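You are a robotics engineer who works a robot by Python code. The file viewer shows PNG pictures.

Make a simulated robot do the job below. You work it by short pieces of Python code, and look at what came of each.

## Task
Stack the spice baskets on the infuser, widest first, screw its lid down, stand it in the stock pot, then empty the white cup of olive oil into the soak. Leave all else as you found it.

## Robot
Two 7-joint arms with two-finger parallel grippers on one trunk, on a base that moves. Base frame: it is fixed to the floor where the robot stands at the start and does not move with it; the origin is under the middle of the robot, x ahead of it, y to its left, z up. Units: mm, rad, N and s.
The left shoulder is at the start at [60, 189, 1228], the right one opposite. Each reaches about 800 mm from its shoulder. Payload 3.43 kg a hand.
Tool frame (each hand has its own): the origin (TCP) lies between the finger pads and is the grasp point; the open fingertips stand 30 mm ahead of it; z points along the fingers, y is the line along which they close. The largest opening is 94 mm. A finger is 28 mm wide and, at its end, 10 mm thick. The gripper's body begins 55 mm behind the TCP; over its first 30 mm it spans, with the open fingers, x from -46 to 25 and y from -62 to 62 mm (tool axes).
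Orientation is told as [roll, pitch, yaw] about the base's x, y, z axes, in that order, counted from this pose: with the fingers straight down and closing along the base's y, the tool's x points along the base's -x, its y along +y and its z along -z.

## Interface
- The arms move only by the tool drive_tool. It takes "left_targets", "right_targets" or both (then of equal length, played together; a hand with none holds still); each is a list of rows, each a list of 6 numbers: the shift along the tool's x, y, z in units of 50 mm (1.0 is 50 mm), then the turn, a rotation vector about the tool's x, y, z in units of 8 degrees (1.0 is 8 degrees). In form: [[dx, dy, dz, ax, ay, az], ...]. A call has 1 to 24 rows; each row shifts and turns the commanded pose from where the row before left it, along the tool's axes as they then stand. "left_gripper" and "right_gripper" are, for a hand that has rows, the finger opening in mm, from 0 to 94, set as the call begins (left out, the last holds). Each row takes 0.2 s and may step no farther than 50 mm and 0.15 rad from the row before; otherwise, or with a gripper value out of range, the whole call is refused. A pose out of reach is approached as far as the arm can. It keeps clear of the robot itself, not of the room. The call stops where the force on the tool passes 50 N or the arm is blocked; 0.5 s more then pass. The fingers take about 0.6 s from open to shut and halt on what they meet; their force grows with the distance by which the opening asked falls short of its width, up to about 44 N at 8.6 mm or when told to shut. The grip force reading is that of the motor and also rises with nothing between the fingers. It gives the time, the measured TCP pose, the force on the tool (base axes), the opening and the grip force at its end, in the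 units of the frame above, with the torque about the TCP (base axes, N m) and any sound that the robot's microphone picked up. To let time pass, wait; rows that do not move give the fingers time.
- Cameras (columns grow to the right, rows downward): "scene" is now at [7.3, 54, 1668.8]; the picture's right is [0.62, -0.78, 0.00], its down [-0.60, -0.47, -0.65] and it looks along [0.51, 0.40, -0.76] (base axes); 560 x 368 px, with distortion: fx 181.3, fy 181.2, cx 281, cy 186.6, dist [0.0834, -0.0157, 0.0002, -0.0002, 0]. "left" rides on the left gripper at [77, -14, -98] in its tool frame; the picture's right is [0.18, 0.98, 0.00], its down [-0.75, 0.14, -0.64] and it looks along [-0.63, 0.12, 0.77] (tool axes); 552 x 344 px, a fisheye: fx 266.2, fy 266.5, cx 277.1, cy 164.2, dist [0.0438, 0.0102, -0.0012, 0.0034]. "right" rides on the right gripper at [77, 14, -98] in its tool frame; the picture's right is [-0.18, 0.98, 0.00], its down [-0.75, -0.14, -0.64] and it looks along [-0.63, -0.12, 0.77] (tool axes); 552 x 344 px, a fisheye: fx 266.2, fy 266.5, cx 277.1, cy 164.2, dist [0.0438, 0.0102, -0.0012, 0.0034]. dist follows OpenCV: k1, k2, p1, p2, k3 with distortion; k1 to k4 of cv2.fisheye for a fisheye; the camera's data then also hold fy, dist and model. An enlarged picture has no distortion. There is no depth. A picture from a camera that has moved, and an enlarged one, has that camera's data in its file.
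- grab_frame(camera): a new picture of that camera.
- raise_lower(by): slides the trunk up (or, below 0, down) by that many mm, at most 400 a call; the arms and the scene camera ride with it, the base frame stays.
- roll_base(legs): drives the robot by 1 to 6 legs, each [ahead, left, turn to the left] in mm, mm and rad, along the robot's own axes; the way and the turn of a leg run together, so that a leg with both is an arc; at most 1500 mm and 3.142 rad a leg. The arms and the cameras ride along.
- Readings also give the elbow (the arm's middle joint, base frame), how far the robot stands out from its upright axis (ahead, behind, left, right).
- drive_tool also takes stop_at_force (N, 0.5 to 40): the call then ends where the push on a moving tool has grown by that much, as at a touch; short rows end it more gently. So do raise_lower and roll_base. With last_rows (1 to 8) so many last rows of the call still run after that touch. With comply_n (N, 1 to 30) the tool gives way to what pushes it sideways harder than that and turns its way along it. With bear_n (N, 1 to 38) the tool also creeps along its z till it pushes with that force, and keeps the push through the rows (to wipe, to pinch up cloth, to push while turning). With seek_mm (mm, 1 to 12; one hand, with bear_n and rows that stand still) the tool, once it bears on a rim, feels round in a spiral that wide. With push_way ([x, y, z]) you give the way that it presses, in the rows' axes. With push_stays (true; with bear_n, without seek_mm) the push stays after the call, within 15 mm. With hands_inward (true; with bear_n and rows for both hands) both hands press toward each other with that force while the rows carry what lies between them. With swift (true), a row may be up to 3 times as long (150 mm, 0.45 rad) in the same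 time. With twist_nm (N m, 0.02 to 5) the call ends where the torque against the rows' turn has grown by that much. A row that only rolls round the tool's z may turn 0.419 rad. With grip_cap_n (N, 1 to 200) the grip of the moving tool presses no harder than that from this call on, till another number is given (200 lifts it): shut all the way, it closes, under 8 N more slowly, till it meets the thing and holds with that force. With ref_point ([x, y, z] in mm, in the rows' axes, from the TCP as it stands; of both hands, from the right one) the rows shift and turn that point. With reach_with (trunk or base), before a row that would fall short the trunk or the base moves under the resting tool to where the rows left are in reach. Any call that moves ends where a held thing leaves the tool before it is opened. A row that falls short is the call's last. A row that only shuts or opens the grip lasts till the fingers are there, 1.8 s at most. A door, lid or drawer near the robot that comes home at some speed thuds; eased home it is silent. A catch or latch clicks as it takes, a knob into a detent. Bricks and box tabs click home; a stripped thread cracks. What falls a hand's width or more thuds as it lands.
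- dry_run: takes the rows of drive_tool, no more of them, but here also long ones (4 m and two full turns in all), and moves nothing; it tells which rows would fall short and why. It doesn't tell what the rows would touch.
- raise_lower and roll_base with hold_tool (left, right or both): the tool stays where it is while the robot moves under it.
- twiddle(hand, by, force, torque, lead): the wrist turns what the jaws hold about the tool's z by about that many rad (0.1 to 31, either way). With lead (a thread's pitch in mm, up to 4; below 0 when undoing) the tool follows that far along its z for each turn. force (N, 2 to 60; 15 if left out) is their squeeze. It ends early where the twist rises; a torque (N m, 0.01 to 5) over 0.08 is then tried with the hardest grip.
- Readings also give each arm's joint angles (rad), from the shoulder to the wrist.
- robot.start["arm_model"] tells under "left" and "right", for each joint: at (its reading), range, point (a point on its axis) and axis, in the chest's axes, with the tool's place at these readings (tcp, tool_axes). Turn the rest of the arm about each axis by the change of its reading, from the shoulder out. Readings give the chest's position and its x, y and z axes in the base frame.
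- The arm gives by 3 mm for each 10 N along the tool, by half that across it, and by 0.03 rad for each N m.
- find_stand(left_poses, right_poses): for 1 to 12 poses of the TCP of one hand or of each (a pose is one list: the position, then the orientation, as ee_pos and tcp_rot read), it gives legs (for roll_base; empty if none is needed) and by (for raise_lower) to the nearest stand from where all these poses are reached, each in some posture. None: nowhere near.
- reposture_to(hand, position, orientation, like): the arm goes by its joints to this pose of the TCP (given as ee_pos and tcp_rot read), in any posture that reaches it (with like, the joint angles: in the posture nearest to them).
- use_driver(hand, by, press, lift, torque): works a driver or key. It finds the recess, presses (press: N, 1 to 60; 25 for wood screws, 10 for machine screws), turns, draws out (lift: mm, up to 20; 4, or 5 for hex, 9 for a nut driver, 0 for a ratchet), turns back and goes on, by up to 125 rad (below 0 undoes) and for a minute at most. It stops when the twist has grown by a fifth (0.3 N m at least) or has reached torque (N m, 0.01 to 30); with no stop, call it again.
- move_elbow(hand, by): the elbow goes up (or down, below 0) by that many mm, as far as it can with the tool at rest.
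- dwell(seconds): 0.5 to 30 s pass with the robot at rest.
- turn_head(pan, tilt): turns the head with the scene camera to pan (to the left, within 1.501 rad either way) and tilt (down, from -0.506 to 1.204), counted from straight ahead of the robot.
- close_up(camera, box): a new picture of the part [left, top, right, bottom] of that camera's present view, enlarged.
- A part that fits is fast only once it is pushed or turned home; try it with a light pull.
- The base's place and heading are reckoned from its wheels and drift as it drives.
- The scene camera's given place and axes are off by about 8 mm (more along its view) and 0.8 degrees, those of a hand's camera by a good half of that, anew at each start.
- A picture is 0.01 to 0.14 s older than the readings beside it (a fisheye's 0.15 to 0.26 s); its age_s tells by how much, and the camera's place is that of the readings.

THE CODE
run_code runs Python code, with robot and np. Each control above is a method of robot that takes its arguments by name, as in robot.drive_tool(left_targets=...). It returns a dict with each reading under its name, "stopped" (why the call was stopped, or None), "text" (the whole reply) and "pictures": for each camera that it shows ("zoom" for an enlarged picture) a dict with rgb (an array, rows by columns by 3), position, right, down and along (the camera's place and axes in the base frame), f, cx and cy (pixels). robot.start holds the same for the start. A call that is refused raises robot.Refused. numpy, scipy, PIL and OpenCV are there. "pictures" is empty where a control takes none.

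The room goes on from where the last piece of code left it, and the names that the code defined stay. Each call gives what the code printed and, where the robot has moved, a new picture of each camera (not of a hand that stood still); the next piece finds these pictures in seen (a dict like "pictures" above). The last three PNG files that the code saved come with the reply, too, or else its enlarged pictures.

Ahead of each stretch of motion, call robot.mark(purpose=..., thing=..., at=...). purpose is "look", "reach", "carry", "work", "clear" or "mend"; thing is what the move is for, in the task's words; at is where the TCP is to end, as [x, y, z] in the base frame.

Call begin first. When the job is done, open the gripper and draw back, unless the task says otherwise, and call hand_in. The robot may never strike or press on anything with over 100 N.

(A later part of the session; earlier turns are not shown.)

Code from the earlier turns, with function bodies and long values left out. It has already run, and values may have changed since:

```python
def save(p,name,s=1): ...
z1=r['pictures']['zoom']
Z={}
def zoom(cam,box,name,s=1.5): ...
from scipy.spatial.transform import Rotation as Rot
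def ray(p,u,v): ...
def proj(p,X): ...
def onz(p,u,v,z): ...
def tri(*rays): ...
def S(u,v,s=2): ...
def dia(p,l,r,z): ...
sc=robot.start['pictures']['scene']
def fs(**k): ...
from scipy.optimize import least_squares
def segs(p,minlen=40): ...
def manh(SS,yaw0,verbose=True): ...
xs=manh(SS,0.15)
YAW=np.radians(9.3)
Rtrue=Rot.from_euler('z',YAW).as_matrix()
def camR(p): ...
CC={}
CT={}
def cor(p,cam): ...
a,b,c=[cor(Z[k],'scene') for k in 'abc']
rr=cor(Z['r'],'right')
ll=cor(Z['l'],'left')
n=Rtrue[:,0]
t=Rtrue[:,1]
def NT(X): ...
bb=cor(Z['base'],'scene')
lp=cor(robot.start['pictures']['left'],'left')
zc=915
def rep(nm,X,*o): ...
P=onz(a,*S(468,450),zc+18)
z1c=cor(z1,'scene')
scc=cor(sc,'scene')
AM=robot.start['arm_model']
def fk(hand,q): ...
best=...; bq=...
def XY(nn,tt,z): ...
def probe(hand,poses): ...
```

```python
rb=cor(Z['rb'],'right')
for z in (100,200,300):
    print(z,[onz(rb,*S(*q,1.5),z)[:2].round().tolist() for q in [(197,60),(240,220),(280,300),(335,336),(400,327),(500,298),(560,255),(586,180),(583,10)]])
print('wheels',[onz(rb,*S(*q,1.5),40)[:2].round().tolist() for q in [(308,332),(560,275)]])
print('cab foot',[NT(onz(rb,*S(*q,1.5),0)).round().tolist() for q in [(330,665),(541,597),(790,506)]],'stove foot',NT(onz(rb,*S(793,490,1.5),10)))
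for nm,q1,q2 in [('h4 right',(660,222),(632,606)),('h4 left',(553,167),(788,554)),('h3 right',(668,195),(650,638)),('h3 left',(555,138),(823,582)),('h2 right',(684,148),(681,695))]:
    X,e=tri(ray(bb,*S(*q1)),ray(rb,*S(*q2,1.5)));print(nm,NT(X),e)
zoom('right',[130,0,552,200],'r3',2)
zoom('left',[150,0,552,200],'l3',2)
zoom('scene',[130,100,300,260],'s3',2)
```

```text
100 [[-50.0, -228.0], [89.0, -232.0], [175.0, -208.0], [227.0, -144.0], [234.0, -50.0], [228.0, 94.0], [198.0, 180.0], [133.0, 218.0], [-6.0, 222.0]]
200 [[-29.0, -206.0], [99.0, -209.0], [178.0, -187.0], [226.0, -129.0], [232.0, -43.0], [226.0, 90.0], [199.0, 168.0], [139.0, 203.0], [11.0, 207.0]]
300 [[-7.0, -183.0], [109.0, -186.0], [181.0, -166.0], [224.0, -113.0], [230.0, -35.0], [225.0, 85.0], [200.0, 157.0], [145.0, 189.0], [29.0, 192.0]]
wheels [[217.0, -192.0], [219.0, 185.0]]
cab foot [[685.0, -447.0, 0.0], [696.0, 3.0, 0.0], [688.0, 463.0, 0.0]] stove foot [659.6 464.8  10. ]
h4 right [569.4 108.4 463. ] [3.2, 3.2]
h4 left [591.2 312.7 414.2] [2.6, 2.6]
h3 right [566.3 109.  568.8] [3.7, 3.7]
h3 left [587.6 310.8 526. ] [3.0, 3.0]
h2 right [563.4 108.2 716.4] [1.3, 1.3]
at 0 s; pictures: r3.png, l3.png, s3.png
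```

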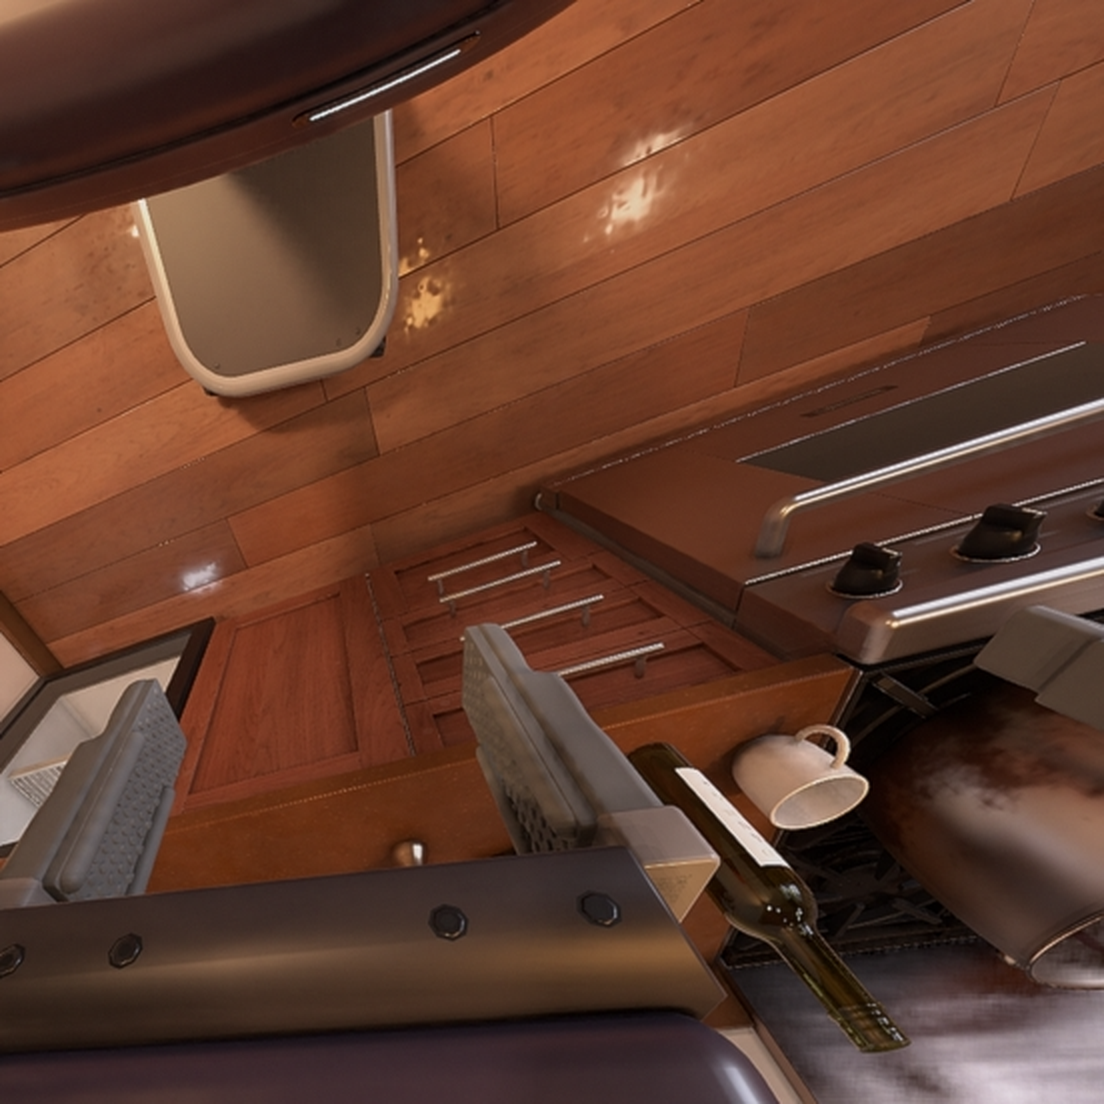

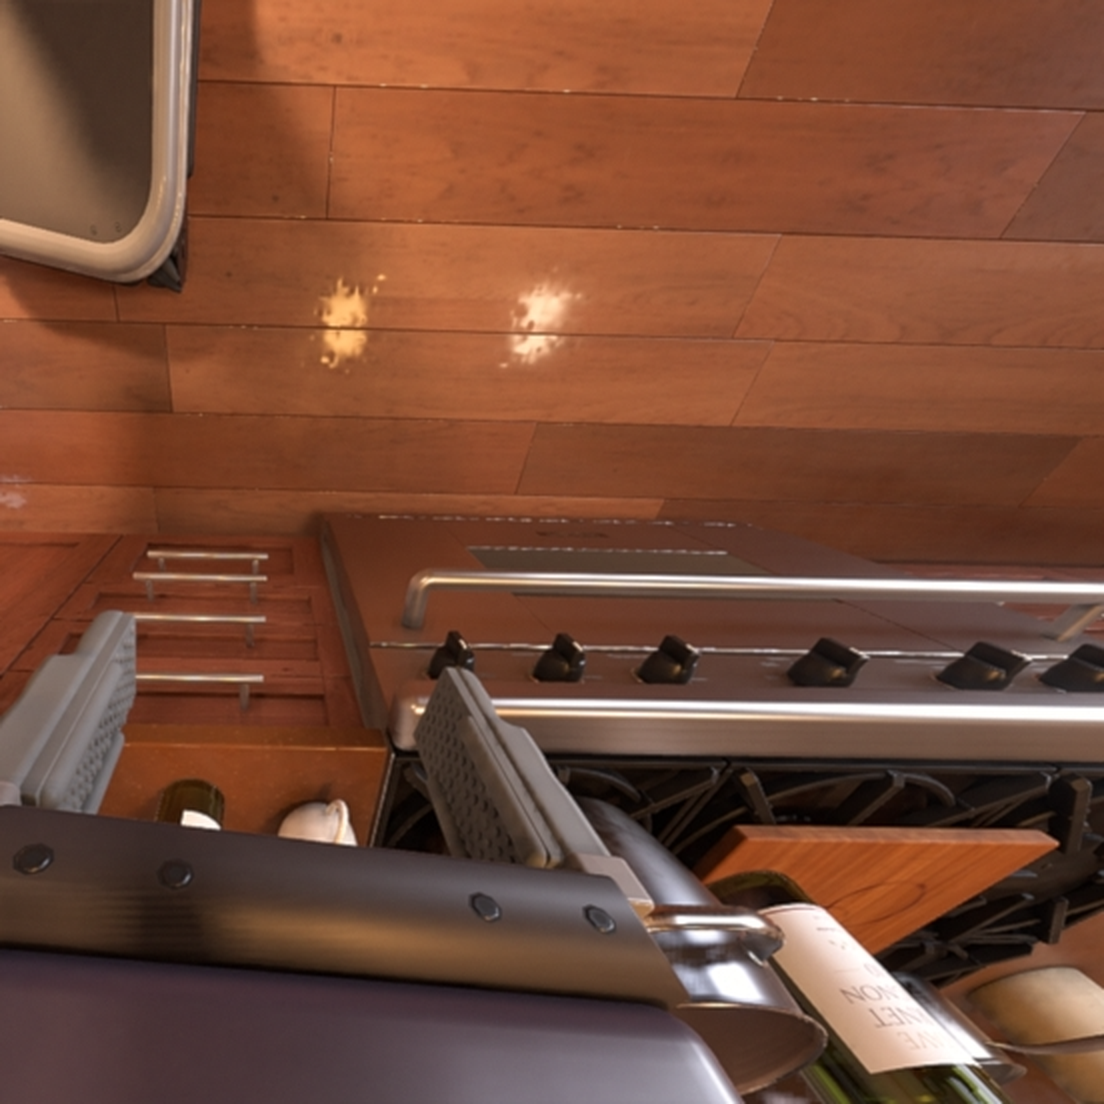

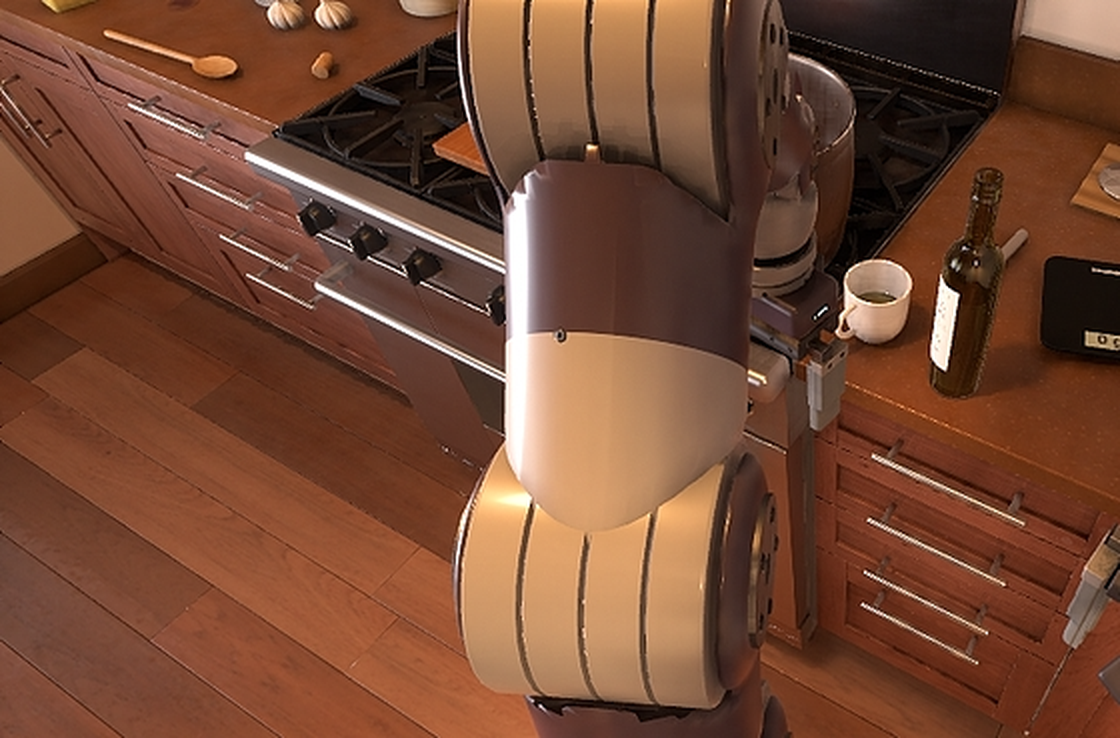

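```python
def vline(p,uv,P):
    o,d=ray(p,*uv); X,e=tri((o,d),(np.array(P,float),np.array([0,0,1.]))); return X[2],e
Pb=onz(b,*S(697,375),975)
print('driver top',vline(b,S(814,146),Pb),'handle bottom',vline(b,S(775,228),Pb), 'dia',dia(b,(762,142),(863,168),1075))
print('block corners',[NT(onz(b,*S(*q),975)).round().tolist() for q in [(643,330),(764,366),(745,428),(617,390)]])
print('block h',vline(b,S(745,428),onz(b,*S(700,515),927)))
print('post top',vline(a,S(554,183),P))
l3=cor(Z['l3'],'left');r3=cor(Z['r3'],'right');s3=cor(Z['s3'],'scene')
for nm,q1,q2,q3 in [('h4 left',(862,604),(535,545),(268,556)),('h4 right',(977,663),(429,579),(147,554)),('h3 left',(864,571),(559,564),(266,578)),('h1 left',(872,456),(663,647),(263,679))]:
    X,e=tri(ray(s3,*S(*q1)),ray(r3,*S(*q2)),ray(l3,*S(*q3)));print(nm,NT(X),e)
for nm,q2,q3 in [('stove lower corner',(548,482),(325,513)),('oven handle',(790,500),(425,577)),('bullnose',(885,618),(412,706)),('counter corner',(860,671),(392,749)),('knob',(872,545),(453,632)),('wheel',(384,354),(182,290))]:
    X,e=tri(ray(r3,*S(*q2)),ray(l3,*S(*q3)));print(nm,NT(X),X,e)
print('cab bottom line', [ (z,NT(onz(r3,*S(367,574),z))[0].round(),NT(onz(l3,*S(125,535),z))[0].round(),NT(onz(s3,*S(1022,737),z))[0].round()) for z in (0,100,150,200)])
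zoom('right',[0,0,300,60],'r4',1.5)
zoom('left',[0,0,300,60],'l4',1.5)
```

```text
driver top (np.float64(1063.6244835405012), [0.5, 0.5]) handle bottom (np.float64(1033.4134911881729), [0.1, 0.1]) dia 30.24648329675173
block corners [[1181.0, -27.0, 975.0], [1181.0, -67.0, 975.0], [1142.0, -67.0, 975.0], [1141.0, -25.0, 975.0]]
block h (np.float64(963.9666494381503), [0.4, 0.4])
post top (np.float64(1021.1084624832949), [0.3, 0.3])
h4 left [593.3 316.9 404.8] [2.7, 5.9, 4.0]
h4 right [590.5 114.9 410.6] [3.0, 4.0, 1.9]
h3 left [590.  315.2 519. ] [1.9, 5.5, 4.0]
h1 left [589.7 315.8 812.6] [1.6, 5.5, 4.5]
stove lower corner [576.9 434.6 157.1] [499.1 522.2 157.1] [0.4, 0.4]
oven handle [511.9 491.  715.5] [425.8 567.3 715.5] [0.0, 0.0]
bullnose [551.  440.4 911.3] [472.6 523.7 911.3] [2.2, 2.2]
counter corner [594.7 429.1 920.6] [517.5 519.5 920.6] [6.5, 6.5]
knob [528.5 493.1 822.7] [441.9 572.  822.7] [3.5, 3.5]
wheel [244.8 155.5  48.8] [216.5 193.   48.8] [2.6, 2.6]
cab bottom line [(0, np.float64(697.0), np.float64(672.0), np.float64(681.0)), (100, np.float64(660.0), np.float64(645.0), np.float64(641.0)), (150, np.float64(641.0), np.float64(631.0), np.float64(621.0)), (200, np.float64(623.0), np.float64(617.0), np.float64(601.0))]
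at 0 s; pictures: r4.png, l4.png
```

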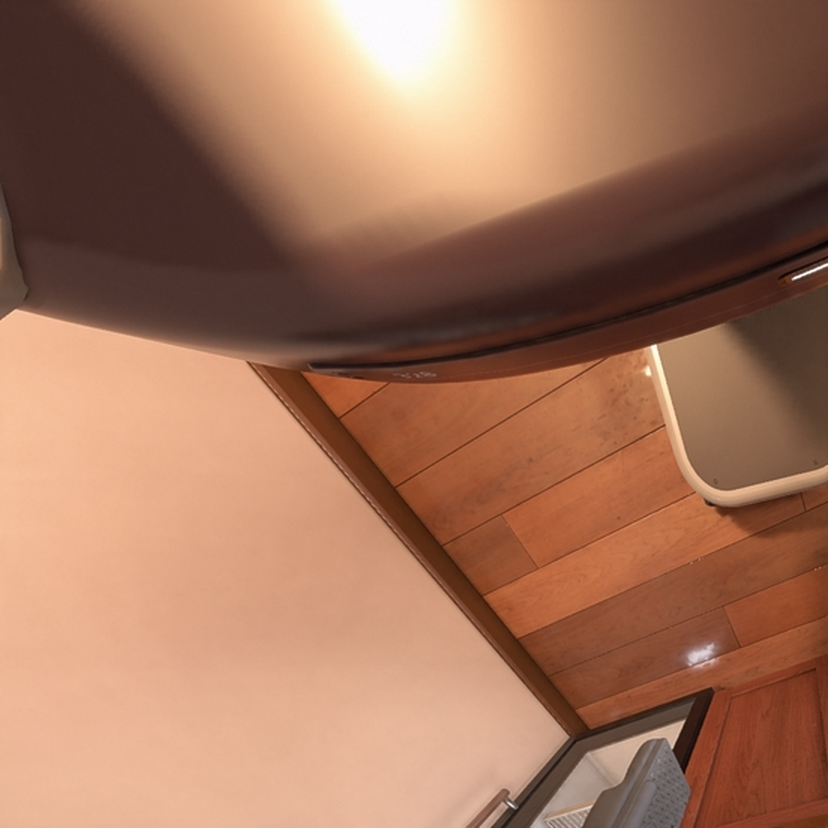

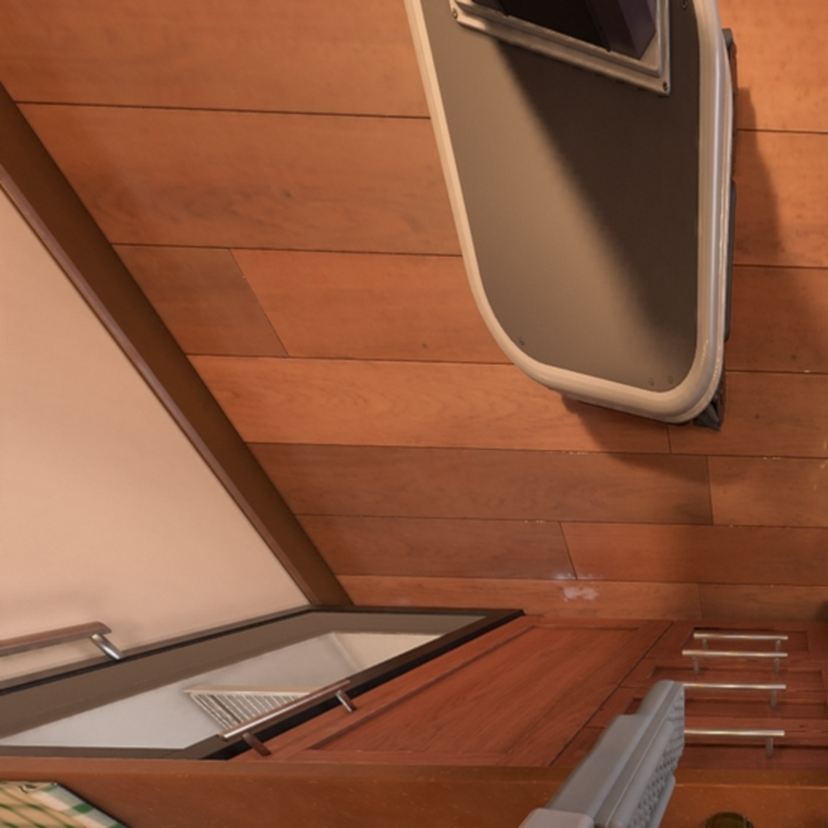

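```python
l4=cor(Z['l4'],'left');r4=cor(Z['r4'],'right')
for q1,q2 in [((320,291),(521,342)),((500,257),(652,383)),((527,240),(671,380))]:
    print(tri(ray(rb,*S(*q1,1.5)),ray(l4,*S(*q2,1.5))))
zoom('left',[0,0,420,20],'l5',2)
zoom('right',[132,0,552,20],'r5',2)
```

```text
(array([ 178.6, -129.4,  228.7]), [1.0, 1.0])
(array([187.1,  93.8, 229.5]), [1.0, 1.0])
(array([177.3, 127.7, 228. ]), [1.5, 1.5])
at 0 s; pictures: l5.png, r5.png
```

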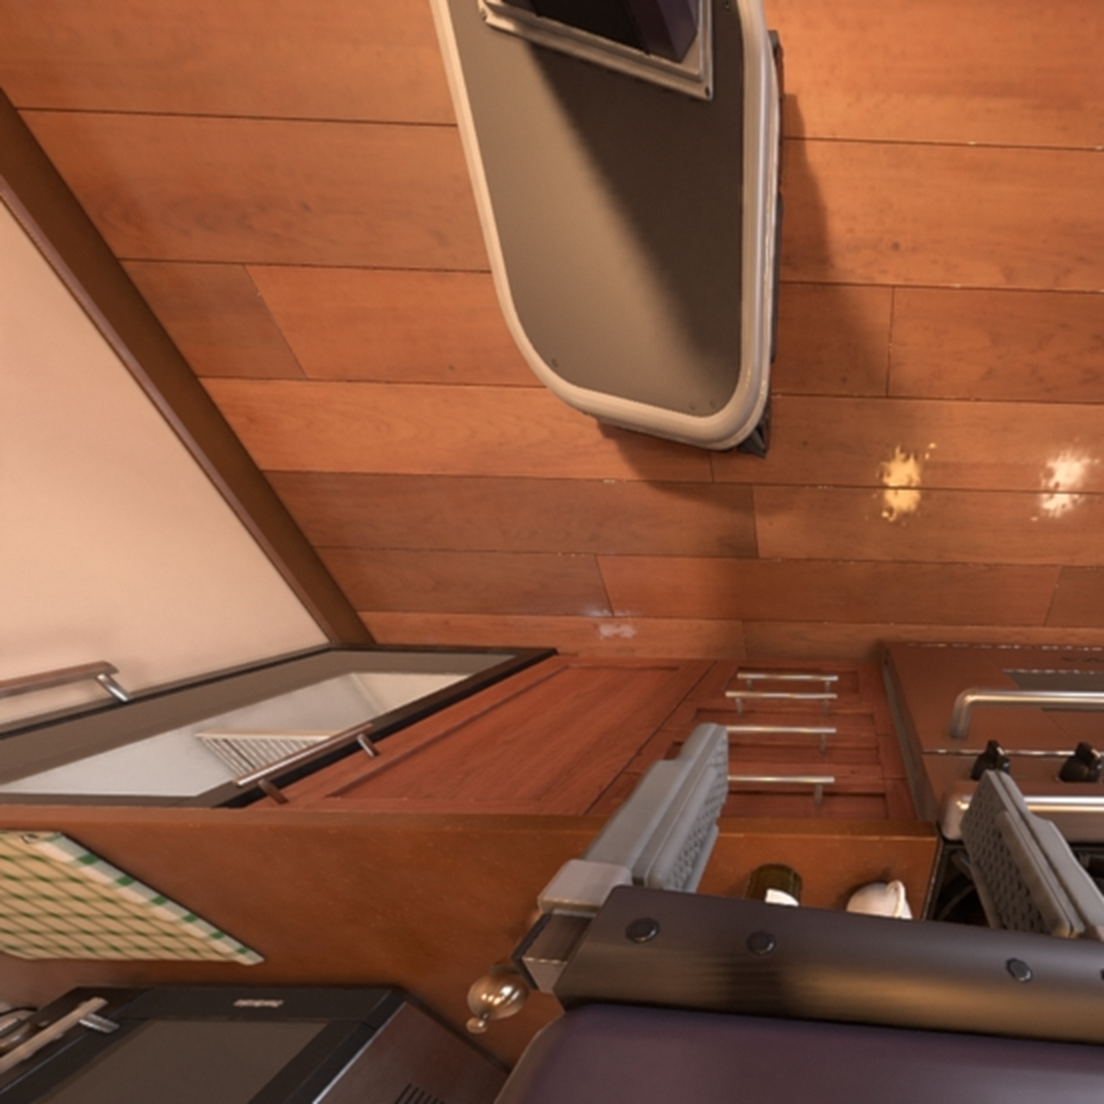

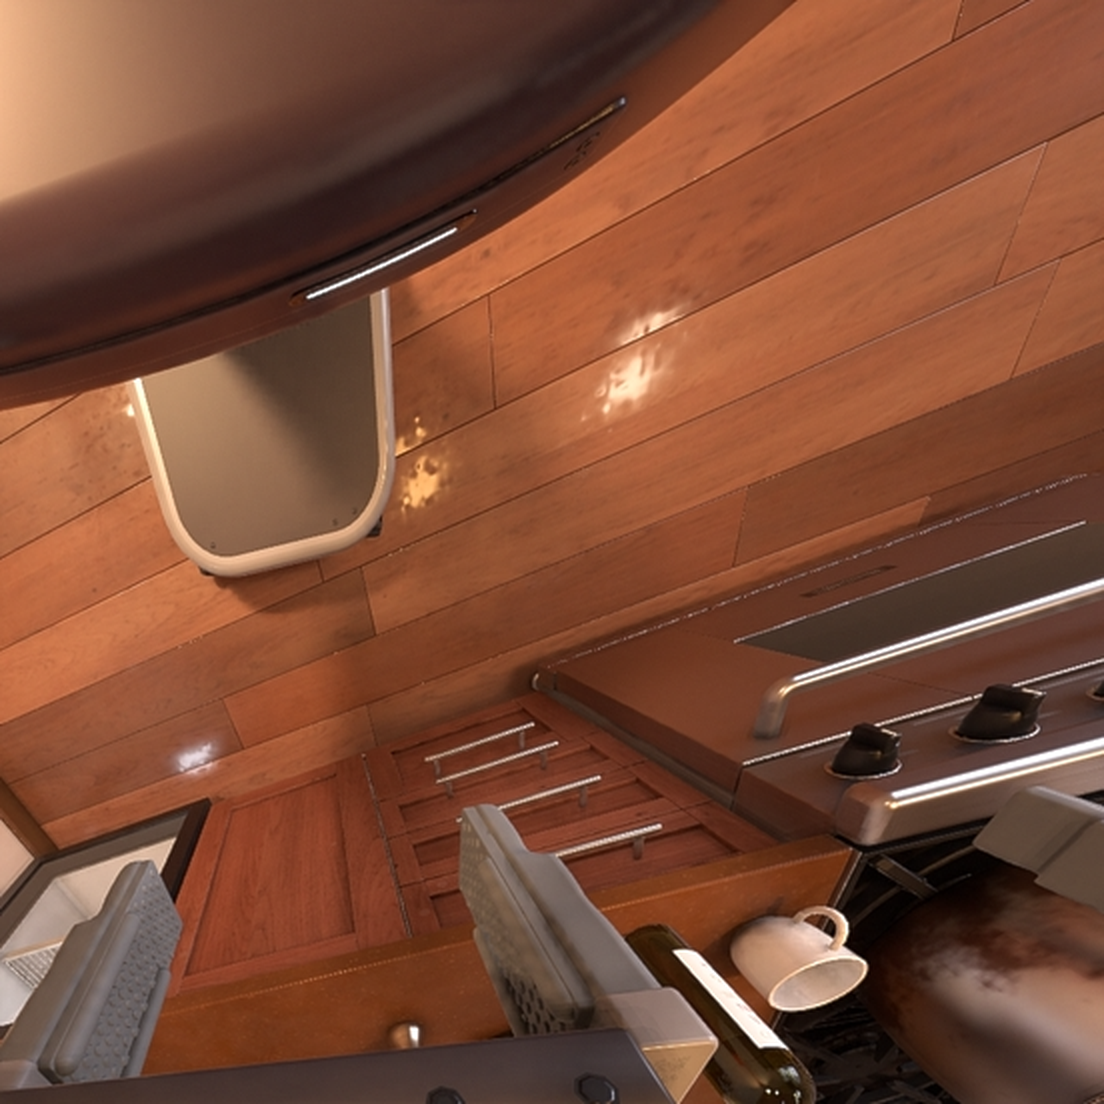

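```python
R0=np.diag([-1.,1,-1])
def rpy2R(e): return Rot.from_euler('xyz',e).as_matrix()@R0
def R2rpy(R): return Rot.from_matrix(R@R0).as_euler('xyz')
ST=dict(robot.start)
def upd(r):
    ST.update({k:v for k,v in r.items() if k!='pictures'}); return r
def leg_to(X,Y,H):
    x,y,h=ST['robot x, y, heading']; th=H-h
    d=Rot.from_euler('z',-h).apply([X-x,Y-y,0])[:2]
    if abs(th)<1e-4: return [float(d[0]),float(d[1]),0.]
    V=np.array([[np.sin(th),-(1-np.cos(th))],[1-np.cos(th),np.sin(th)]])/th
    al=np.linalg.solve(V,d); return [float(al[0]),float(al[1]),float(th)]
G=XY(365,15,0); leg=leg_to(G[0],G[1],YAW+np.pi/2); print(leg)
robot.mark(purpose='reach',thing='widest spice basket',at=[float(v) for v in XY(339,301,1301)])
upd(robot.raise_lower(by=100))
r=upd(robot.roll_base(legs=[leg])); print(r['stopped'])
r=upd(robot.turn_head(pan=-1.35,tilt=0.85)); print(r['text'])
```

```text
[324.2395412355164, -255.03368910974157, 1.7321119472303694]
None
t: 8.8
left_ee_pos: [-89.4, 359.4, 1234.1]
left_tcp_rot: [-0.002, 0.002, 1.738]
left_ft_force: [0.7, 0.8, 0.2]
left_torque: [0.02, 0.01, 0.03]
left_width: 93.5
left_gripper_force: 0.1
left_joint angles: [0.592, 0.223, 0.251, 1.874, 0.0, 0.794, -0.592]
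left_elbow: [62.7, 199.6, 1605.7]
right_ee_pos: [277.3, 347.9, 1302.3]
right_tcp_rot: [-0.002, 0.002, 1.736]
right_ft_force: [-0.2, 0.2, -0.7]
right_torque: [-0.02, -0.01, -0.03]
right_width: 94.1
right_gripper_force: 0.0
right_joint angles: [-0.766, 0.04, 0.147, 1.995, 0.0, 0.962, 0.766]
right_elbow: [473.7, 203.7, 1631.6]
trunk travel left (down, up): [-897.0, 93.0]
robot x, y, heading: [352.0, 71.4, 1.732]
stands out: [410.0, 249.0, 450.0, 280.0]
chest position: [350.8, 73.2, 1324.6]
chest axes: [[-0.1656, 0.9862, -0.0008], [-0.9862, -0.1656, -0.001], [-0.0011, 0.0006, 1.0]]
head pan, tilt: [-1.351, 0.848]
at 9 s; pictures: scene, right, left
```

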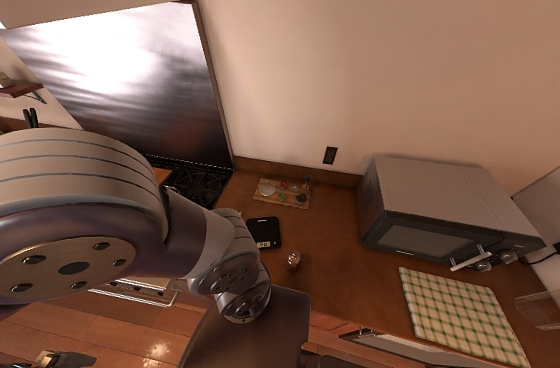

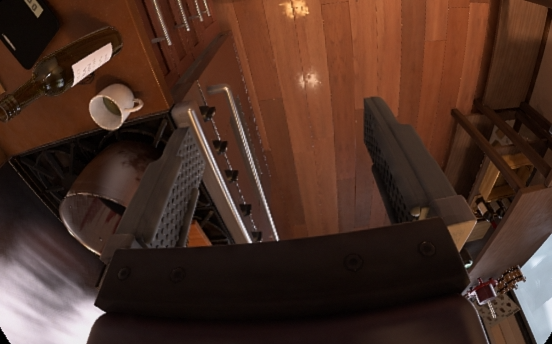

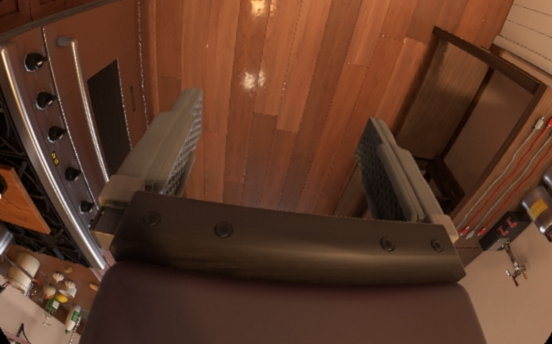

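```python
def zc_(cam,box,name,s=2):
    z=cor(robot.close_up(camera=cam,box=box)['pictures']['zoom'],cam); Z[name]=z; save(z,name+'.png',s); return z
s4=zc_('scene',[250,170,316,212],'s4')
r6=zc_('right',[60,0,330,30],'r6')
r7=zc_('right',[0,40,230,300],'r7')
SS=[]
for bx in [[0,0,200,130],[130,20,330,150],[200,110,400,240],[340,120,560,265],[300,235,500,368],[0,240,200,368]]:
    SS+=segs(cor(robot.close_up(camera='scene',box=bx)['pictures']['zoom'],'scene'))
x2=manh(SS,0.16)
S2=[]
for bx in [[60,0,260,170],[200,0,400,170],[330,0,530,170],[0,60,200,230],[380,60,552,260]]:
    S2+=segs(cor(robot.close_up(camera='right',box=bx)['pictures']['zoom'],'right'))
x3=manh(S2,0.16)
save(s4,'s4.png',2);save(r6,'r6.png',2);save(r7,'r7.png',2)
```

```text
rot deg [0.07, 0.01, 10.01] n [12, 68, 36]
rot deg [-0.04, 0.04, 9.89] n [42, 179, 49]
at 9 s; pictures: s4.png, r6.png, r7.png
```

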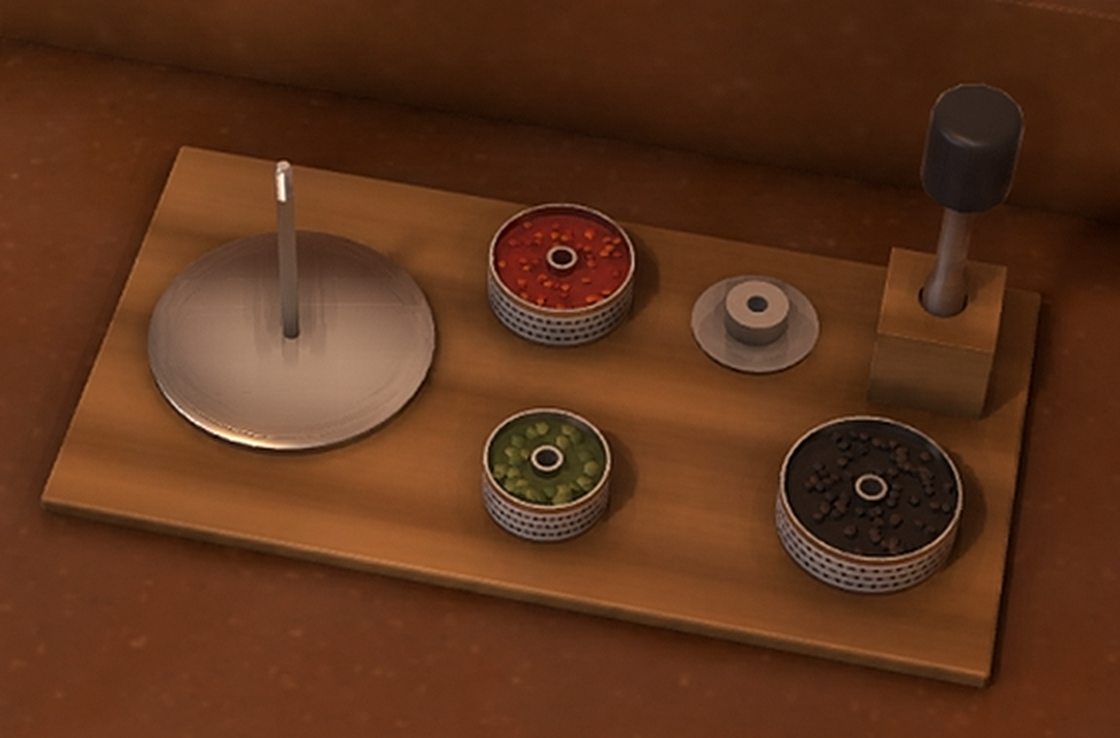

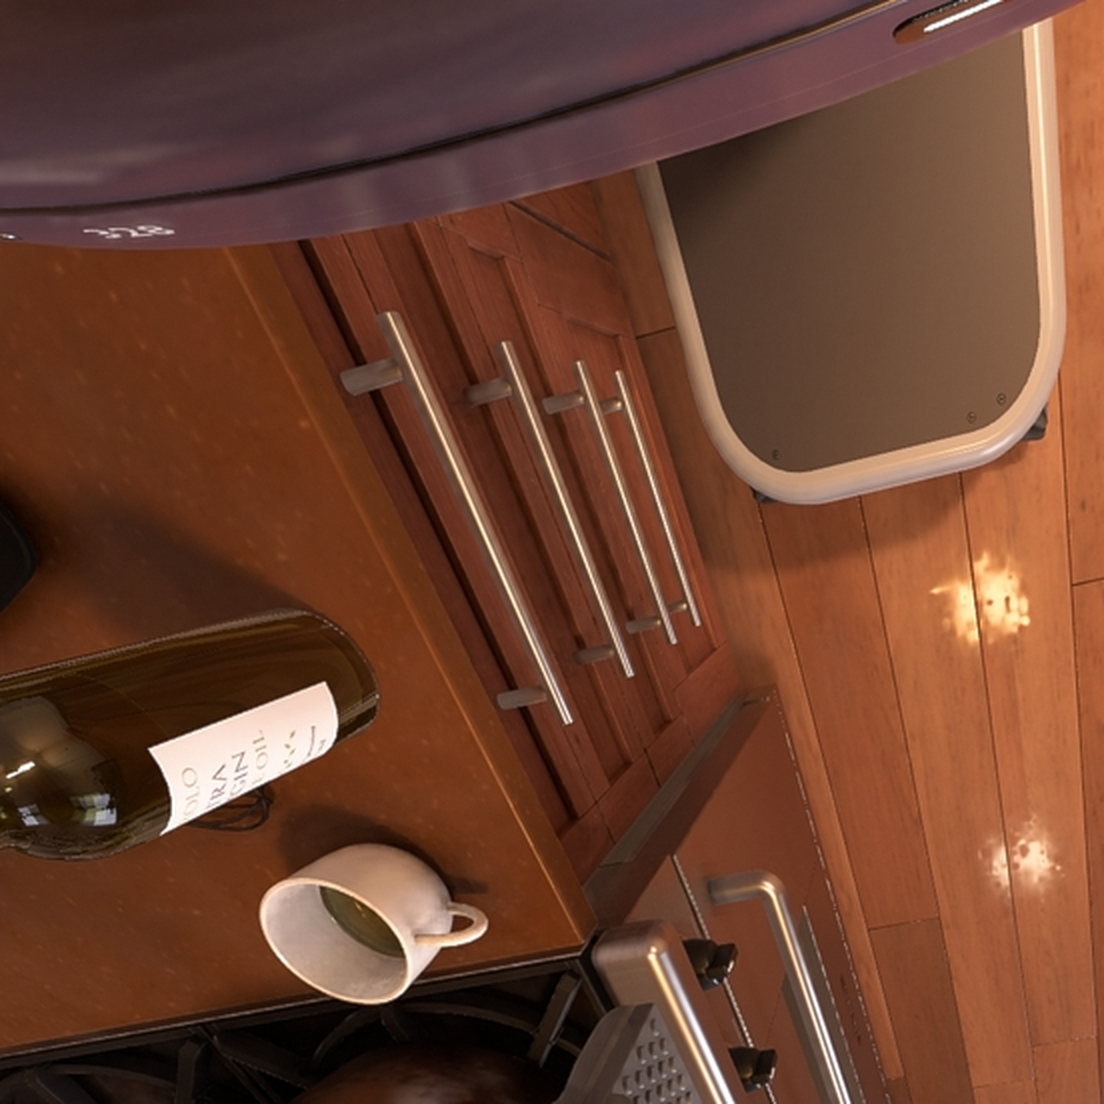

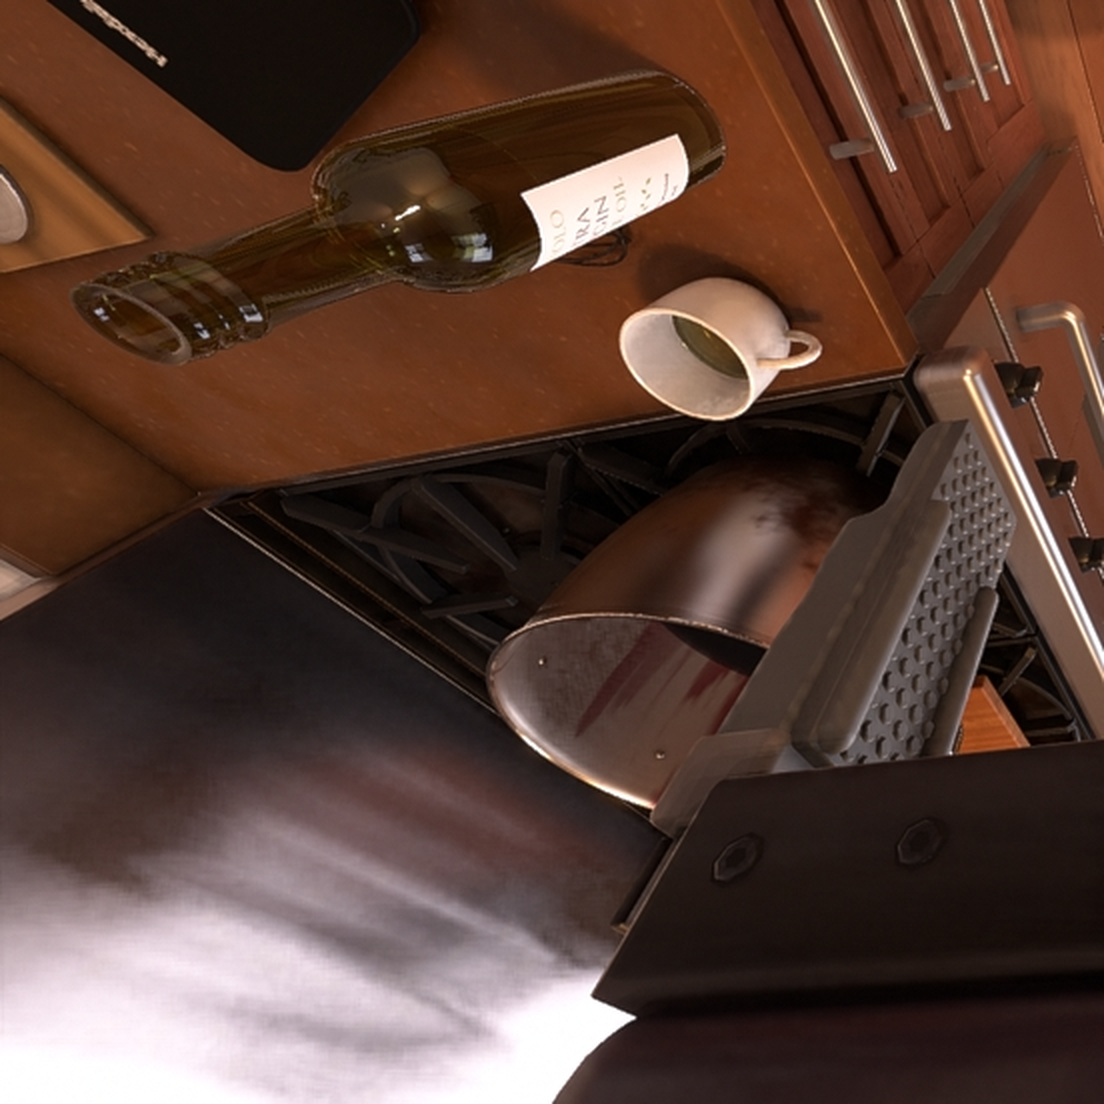

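```python
YAW1=YAW; YAW2=np.radians(9.95)
def moved(p,dyaw,d,c=np.array([352,71.4,0])):
    Rz=Rot.from_euler('z',dyaw).as_matrix();q=dict(p)
    for k in ('right','down','along'): q[k]=Rz@p[k]
    q['position']=Rz@(p['position']-c)+c+np.array([d[0],d[1],0]); return q
old=dict(a=a,b=b,c=c,rr=rr,r3=r3,l3=l3,s3=s3,ll=ll)
new=dict(s4=s4,r6=r6,r7=r7)
OBS={'post top':[('a',554,184),('s4',283,163)],'post foot':[('a',468,446),('s4',291,333)],
'red':[('a',822,420),('s4',562,257)],'green':[('a',790,601),('s4',546,457)],'black':[('b',591,521),('s4',870,487)],
'lid':[('b',479,372),('s4',758,303)],'bc1':[('a',153,550),('s4',42,499),('r7',150,237)],'bc2':[('a',338,259),('s4',182,146)],'bc3':[('b',683,708),('s4',988,677)],'bc4':[('b',768,426),('s4',1041,293)],
'blk1':[('b',643,330),('s4',891,249)],'blk2':[('b',764,366),('s4',1006,267)],'drv':[('b',814,146),('s4',977,113)],
'cup':[('c',483,468),('rr',538,357),('r7',686,364)],'bottle':[('c',694,266),('rr',679,882),('r7',131,323)],
'h1l':[('s3',872,456),('r3',663,647),('l3',263,679),('r6',568,720)],'h4l':[('s3',862,604),('r3',535,545),('l3',268,556),('r6',697,625)],
'h4r':[('s3',977,663),('r3',429,579),('l3',147,554),('r6',619,371)],'corner':[('r3',860,671),('l3',392,749),('r6',587,941)],
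'hpost':[('r3',640,676),('l3',245,708),('r6',500,702)],'rivet':[('c',402,130),('r7',541,661)]}
def solve(d):
    V={k:moved(v,YAW2-YAW1,d) for k,v in old.items()};V.update(new);out={};res=[]
    for k,o in OBS.items():
        rs=[ray(V[c_],*S(u,v)) for c_,u,v in o];X,_=tri(*rs)
        e=[np.cross(X-o_,d_) for o_,d_ in rs];res+=list(np.concatenate(e));out[k]=(X,[round(float(np.linalg.norm(q)),1) for q in e])
    return out,np.array(res),V
s=least_squares(lambda d:solve(d)[1],[0,0],diff_step=None,x_scale=10);print(s.x)
out,_,V=solve(s.x)
YAW=YAW2;Rtrue=Rot.from_euler('z',YAW).as_matrix();n=Rtrue[:,0];t=Rtrue[:,1]
for k,(X,e) in out.items(): print(k,X,NT(X),e)
print('robot',NT(np.array([352,71.4,0])),'base side',[NT(onz(r6,*S(*q),215)) for q in [(636,170),(690,370),(715,440)]],'wheel',NT(onz(r6,*S(756,498),45)))
```

```text
[-5.5 -0.1]
post top [1066.3  360.8 1032.1] [1112.6  171.2 1032.1] [0.3, 0.3]
post foot [1064.7  360.2  948.2] [1110.9  170.8  948.2] [0.3, 0.3]
red [1123.7  282.4  961.2] [1155.6   84.   961.2] [0.2, 0.2]
green [1038.4  254.7  961.4] [1066.7   71.4  961.4] [0.4, 0.4]
black [1067.4  151.2  962.6] [1077.4  -35.5  962.6] [0.4, 0.4]
lid [1137.5  213.5  952.9] [1157.2   13.7  952.9] [0.3, 0.3]
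bc1 [980.3 414.8 929. ] [1037.2  239.1  929. ] [4.6, 1.0, 3.7]
bc2 [1137.6  437.9  940.5] [1196.2  234.7  940.5] [0.4, 0.4]
bc3 [1024.9   95.7  941.3] [1026.   -82.9  941.3] [0.2, 0.2]
bc4 [1190.2  124.3  942.9] [1193.8  -83.2  942.9] [0.3, 0.3]
blk1 [1156.2  173.3  979.4] [1168.7  -29.1  979.4] [0.6, 0.6]
blk2 [1164.4  134.2  978.7] [1170.   -69.   978.7] [0.8, 0.8]
drv [1143.1  150.9 1067.3] [1152.   -48.9 1067.3] [0.8, 0.8]
cup [609.1 476.  999.6] [682.1 363.6 999.6] [1.5, 0.3, 1.2]
bottle [ 606.9  357.8 1200.8] [ 659.6  247.6 1200.8] [1.9, 1.0, 2.8]
h1l [521.9 408.4 812.6] [584.6 312.1 812.6] [1.6, 5.2, 4.9, 1.4]
h4l [525.8 410.8 403.6] [588.9 313.7 403.6] [2.9, 5.6, 4.4, 1.1]
h4r [556.8 211.1 410.9] [584.9 111.7 410.9] [3.0, 4.0, 1.8, 0.3]
corner [505.2 518.4 922.5] [587.2 423.3 922.5] [6.6, 6.8, 2.1]
hpost [565.4 397.3 807.8] [625.6 293.6 807.8] [3.7, 5.6, 2.1]
rivet [ 810.3  705.8 1048. ] [ 920.1  555.1 1048. ] [1.1, 1.1]
robot [359.    9.5   0. ] base side [array([559.5, -39.7, 215. ]), array([560.9, 104.3, 215. ]), array([554.7, 164.3, 215. ])] wheel [555.2 223.1  45. ]
at 9 s; pictures: none, as the robot has not moved
```

```python
camof=dict(a='scene',b='scene',c='scene',s3='scene',s4='scene',rr='right',r3='right',r6='right',r7='right',l3='left',ll='left')
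def solve2(x):
    off={'scene':x[2:5],'right':x[5:8],'left':x[8:11]};rot={'scene':x[11:14],'right':x[14:17],'left':x[17:20]}
    V={}
    for k,v in {**old,**new}.items():
        q=dict(v);R=camR(v);q['position']=v['position']+R@off[camof[k]];R=R@Rot.from_rotvec(np.radians(rot[camof[k]])).as_matrix()
        q['right'],q['down'],q['along']=R.T
        V[k]=moved(q,np.radians(0.65+x[20]),x[:2]) if k in old else q
    out={};res=[]
    for k,o in OBS.items():
        rs=[ray(V[c_],*S(u,v)) for c_,u,v in o];X,_=tri(*rs)
        e=[np.cross(X-o_,d_) for o_,d_ in rs];w=1.5 if k in('h1l','h4l','h4r','corner','hpost','cup','bottle','rivet') else 0.5
        res+=list(np.concatenate(e)/w);out[k]=(X,[round(float(np.linalg.norm(q)),1) for q in e])
    res+=list(x[2:5]/[6,6,12])+list(x[5:11]/4)+list(x[11:20]/0.15)+[x[20]/0.15]
    return out,np.array(res),V
s=least_squares(lambda x:solve2(x)[1],np.zeros(21),loss='soft_l1');print(np.round(s.x,2).tolist())
out,_,V=solve2(s.x)
for k,(X,e) in out.items(): print(k,X,NT(X),e)
rim={'r7':[(487,680),(503,637),(560,616),(640,616),(700,627),(765,645),(510,735),(570,778),(645,808)],'c':[(318,33),(380,54),(425,95),(440,135),(428,180),(400,208)],'rr':[(1100,613),(1040,650),(990,700),(985,730),(1030,754),(1100,760)],'ll':[(450,283),(520,282),(590,295),(608,318),(585,348),(520,377)]}
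def rimres(p): return [np.linalg.norm(onz(V[k],*S(*q),p[2])[:2]-p[:2])-p[3] for k,v in rim.items() for q in v]
s_=least_squares(rimres,[700,700,1120,120]);print('pot',s_.x,NT(s_.x[:3]),np.abs(s_.fun).max())
POT=s_.x.copy(); OUT=out; BA=s.x.copy()
v4=V['s4']
print('dias',dia(v4,(781,478),(962,497),out['black'][0][2]),dia(v4,(490,252),(635,264),out['red'][0][2]),dia(v4,(483,453),(611,464),out['green'][0][2]),'knob',dia(v4,(726,301),(790,306),out['lid'][0][2]))
```

```text
[-4.07, -3.41, -0.22, -0.6, 23.28, 1.7, -3.29, -1.16, -3.41, 4.18, 0.44, -0.09, -0.01, -0.03, 0.01, -0.02, -0.15, 0.04, -0.0, 0.1, 0.02]
post top [1082.4  367.7 1011.1] [1129.6  175.1 1011.1] [0.0, 0.0]
post foot [1080.5  366.8  927.1] [1127.6  174.6  927.1] [0.1, 0.1]
red [1139.7  288.8  940.2] [1172.5   87.6  940.2] [0.2, 0.2]
green [1054.   261.   940.6] [1083.2   74.9  940.6] [0.1, 0.1]
black [1082.9  157.2  942. ] [1093.8  -32.3  942. ] [0.0, 0.0]
lid [1153.4  219.7  932.1] [1174.    17.1  932.1] [0.1, 0.1]
bc1 [986.8 416.  919.9] [1043.9  239.2  919.9] [0.1, 0.0, 0.1]
bc2 [1153.8  445.   919. ] [1213.3  238.9  919. ] [0.1, 0.1]
bc3 [1040.2  101.4  920.9] [1042.1  -79.8  920.9] [0.2, 0.2]
bc4 [1206.1  130.2  922.2] [1210.4  -80.1  922.2] [0.7, 0.7]
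blk1 [1172.2  179.4  958.6] [1185.5  -25.8  958.6] [0.2, 0.2]
blk2 [1180.3  140.2  958.1] [1186.7  -65.9  958.1] [0.4, 0.4]
drv [1159.3  157.1 1046.8] [1169.   -45.6 1046.8] [0.3, 0.3]
cup [605.4 471.8 999.4] [677.8 360.1 999.4] [0.4, 1.6, 1.2]
bottle [ 599.9  353.6 1200.4] [ 652.   244.6 1200.4] [0.3, 0.5, 0.3]
h1l [519.1 403.1 818.7] [581.  307.3 818.7] [1.0, 0.8, 0.4, 0.2]
h4l [524.2 405.9 412.9] [586.5 309.2 412.9] [0.2, 0.4, 0.3, 0.2]
h4r [553.5 208.9 424.4] [581.2 110.1 424.4] [0.6, 1.3, 2.0, 0.7]
corner [501.8 510.8 928. ] [582.5 416.4 928. ] [2.2, 1.7, 1.1]
hpost [561.8 391.9 814.2] [621.1 289.  814.2] [0.6, 1.0, 1.4]
rivet [ 732.9  640.3 1097.7] [ 832.5  504.  1097.7] [0.2, 0.2]
pot [ 639.3  703.7 1117.3  131.6] [ 751.3  582.6 1117.3] 11.612355105015808
dias 59.92908870851691 51.264297559352585 42.78544003803836 knob 22.550147003780435
at 9 s; pictures: none, as the robot has not moved
```

```python
from scipy.spatial.transform import Slerp
from scipy.interpolate import PchipInterpolator, CubicSpline
def pose(h='right'): return np.array(ST[h+'_ee_pos'],float),rpy2R(ST[h+'_tcp_rot'])
def ORI(yaw,tilt,roll=0.):  # degrees, yaw from the counter's normal, tilt = fingers lean forward
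    return Rot.from_euler('z',YAW+np.radians(yaw)).as_matrix()@Rot.from_euler('y',-np.radians(tilt)).as_matrix()@R0@Rot.from_euler('z',np.radians(roll)).as_matrix()
def rows_of(start,poses):
    p,R=start;rows=[]
    for p2,R2 in poses:
        rows.append([float(v) for v in np.r_[R.T@(p2-p)/50,np.degrees(Rot.from_matrix(R.T@R2).as_rotvec())/8]]);p,R=p2,R2
    return rows
def path(keys,step=42,astep=0.125,ease=True,nmin=1):
    P=np.array([k[0] for k in keys]);Rs=Rot.from_matrix(np.array([k[1] for k in keys]))
    d=np.maximum(np.linalg.norm(np.diff(P,axis=0),axis=1)/step,(Rs[:-1].inv()*Rs[1:]).magnitude()/astep)+1e-6
    u=np.r_[0,np.cumsum(d)];fp=PchipInterpolator(u,P);fr=Slerp(u,Rs)
    uu=np.linspace(0,u[-1],600);PP=fp(uu);RR=fr(uu)
    c_=np.r_[0,np.cumsum(np.maximum(np.linalg.norm(np.diff(PP,axis=0),axis=1)/step,(RR[:-1].inv()*RR[1:]).magnitude()/astep)+1e-9)]
    L=c_[-1]
    N=max(nmin,int(np.ceil(L+(1 if ease and L>1.5 else 0))))
    w=np.ones(N)
    if ease and N>=3: w[0]=w[-1]=0.5
    s_=np.cumsum(w)/w.sum()*L;ui=np.clip(np.interp(s_,c_,uu),0,u[-1])
    return [(fp(x),fr(x).as_matrix()) for x in ui]
def brief(r,h='right'):
    p,R=pose(h)
    print('t',r['t'],'stop',r['stopped'],'NT',NT(p),'rpy',np.round(np.degrees(np.array(r[h+'_tcp_rot'])-[0,0,YAW]),1),'F',r[h+'_ft_force'],'T',r[h+'_torque'],'w',r[h+'_width'],r[h+'_gripper_force'],'q',r[h+'_joint angles'],'chest',r['chest position'][2])
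    ex=[l for l in r['text'].split('\n') if not l.startswith(('t:','left_','right_','trunk travel','robot x','stands out','chest ','head pan'))]
    if ex: print('   ',ex)
def plan(keys,h='right',start=None,**k):
    st=start or pose(h); return rows_of(st,path([st]+keys,**k))
def dry(rows,h='right'): print(len(rows),'rows:',robot.dry_run(**{h+'_targets':rows})['text'])
def drive(rows,h='right',grip=None,**k):
    for i in range(0,len(rows),24):
        kw={h+'_targets':rows[i:i+24],**k}
        if grip is not None and i==0: kw[h+'_gripper']=float(grip)
        r=upd(robot.drive_tool(**kw))
        if r['stopped']: break
    brief(r,h);return r
def mark(p,th,at): robot.mark(purpose=p,thing=th,at=[round(float(v),1) for v in at])
G=XY(390,24,0); leg=leg_to(G[0],G[1],YAW+np.pi/2); print(leg)
mark('reach','widest spice basket',XY(1094,-32,960))
r=upd(robot.roll_base(legs=[leg])); brief(r); print(r['robot x, y, heading'],NT(np.r_[r['robot x, y, heading'][:2],0]))
keys=[(XY(560,440,1300),ORI(68,8)),(XY(800,440,1275),ORI(42,13)),(XY(1000,290,1195),ORI(16,16)),(XY(1065,150,1115),ORI(4,16))]
rows=plan(keys,step=46);dry(rows)
```

```text
[14.68818159562405, -30.866665644447988, 0.012456587368332439]
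t 10.2 stop None NT [ 363.7  310.3 1301.2] rpy [ 0.   0.2 90.3] F [-0.4, -1.3, -0.9] T [0.01, 0.0, -0.01] w 94.1 0.1 q [-0.766, 0.04, 0.147, 1.995, 0.0, 0.962, 0.766] chest 1325.2
[379.2, 93.8, 1.752] [389.7  26.9   0. ]
22 rows: every row is in reach
at 10 s; pictures: scene, right, left
```

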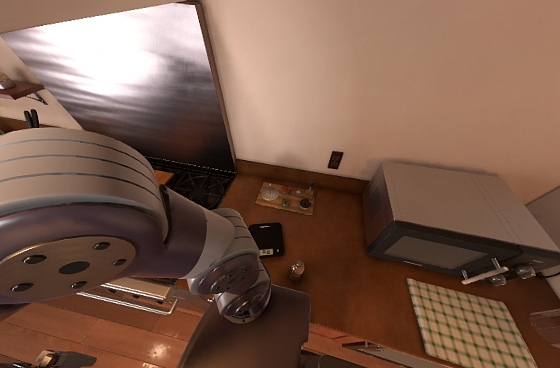

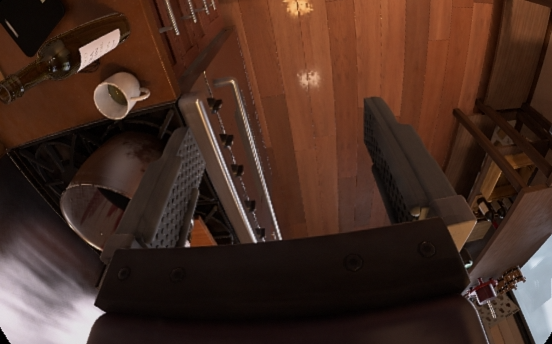

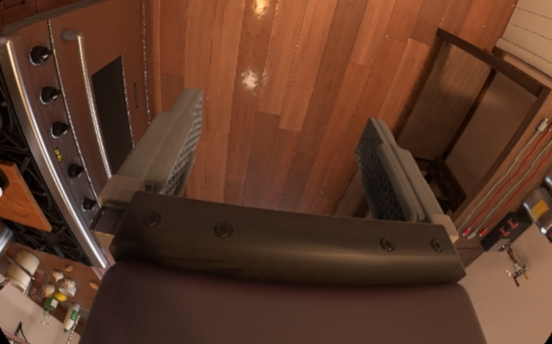

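```python
r=drive(rows,grip=82)
h1=zc_('right',[120,10,430,250],'h1')
```

```text
t 15.2 stop None NT [1066.5  148.3 1114.3] rpy [  0.3 -15.9   4. ] F [0.2, 0.2, 0.1] T [-0.01, -0.02, 0.02] w 81.8 0.0 q [1.445, 0.649, 0.33, 1.536, -0.035, 0.347, 0.093] chest 1324.8
    ["right joints allow a turn about the tool's z of: [2.793, -2.967]"]
at 15 s; pictures: scene, right, h1.png
```

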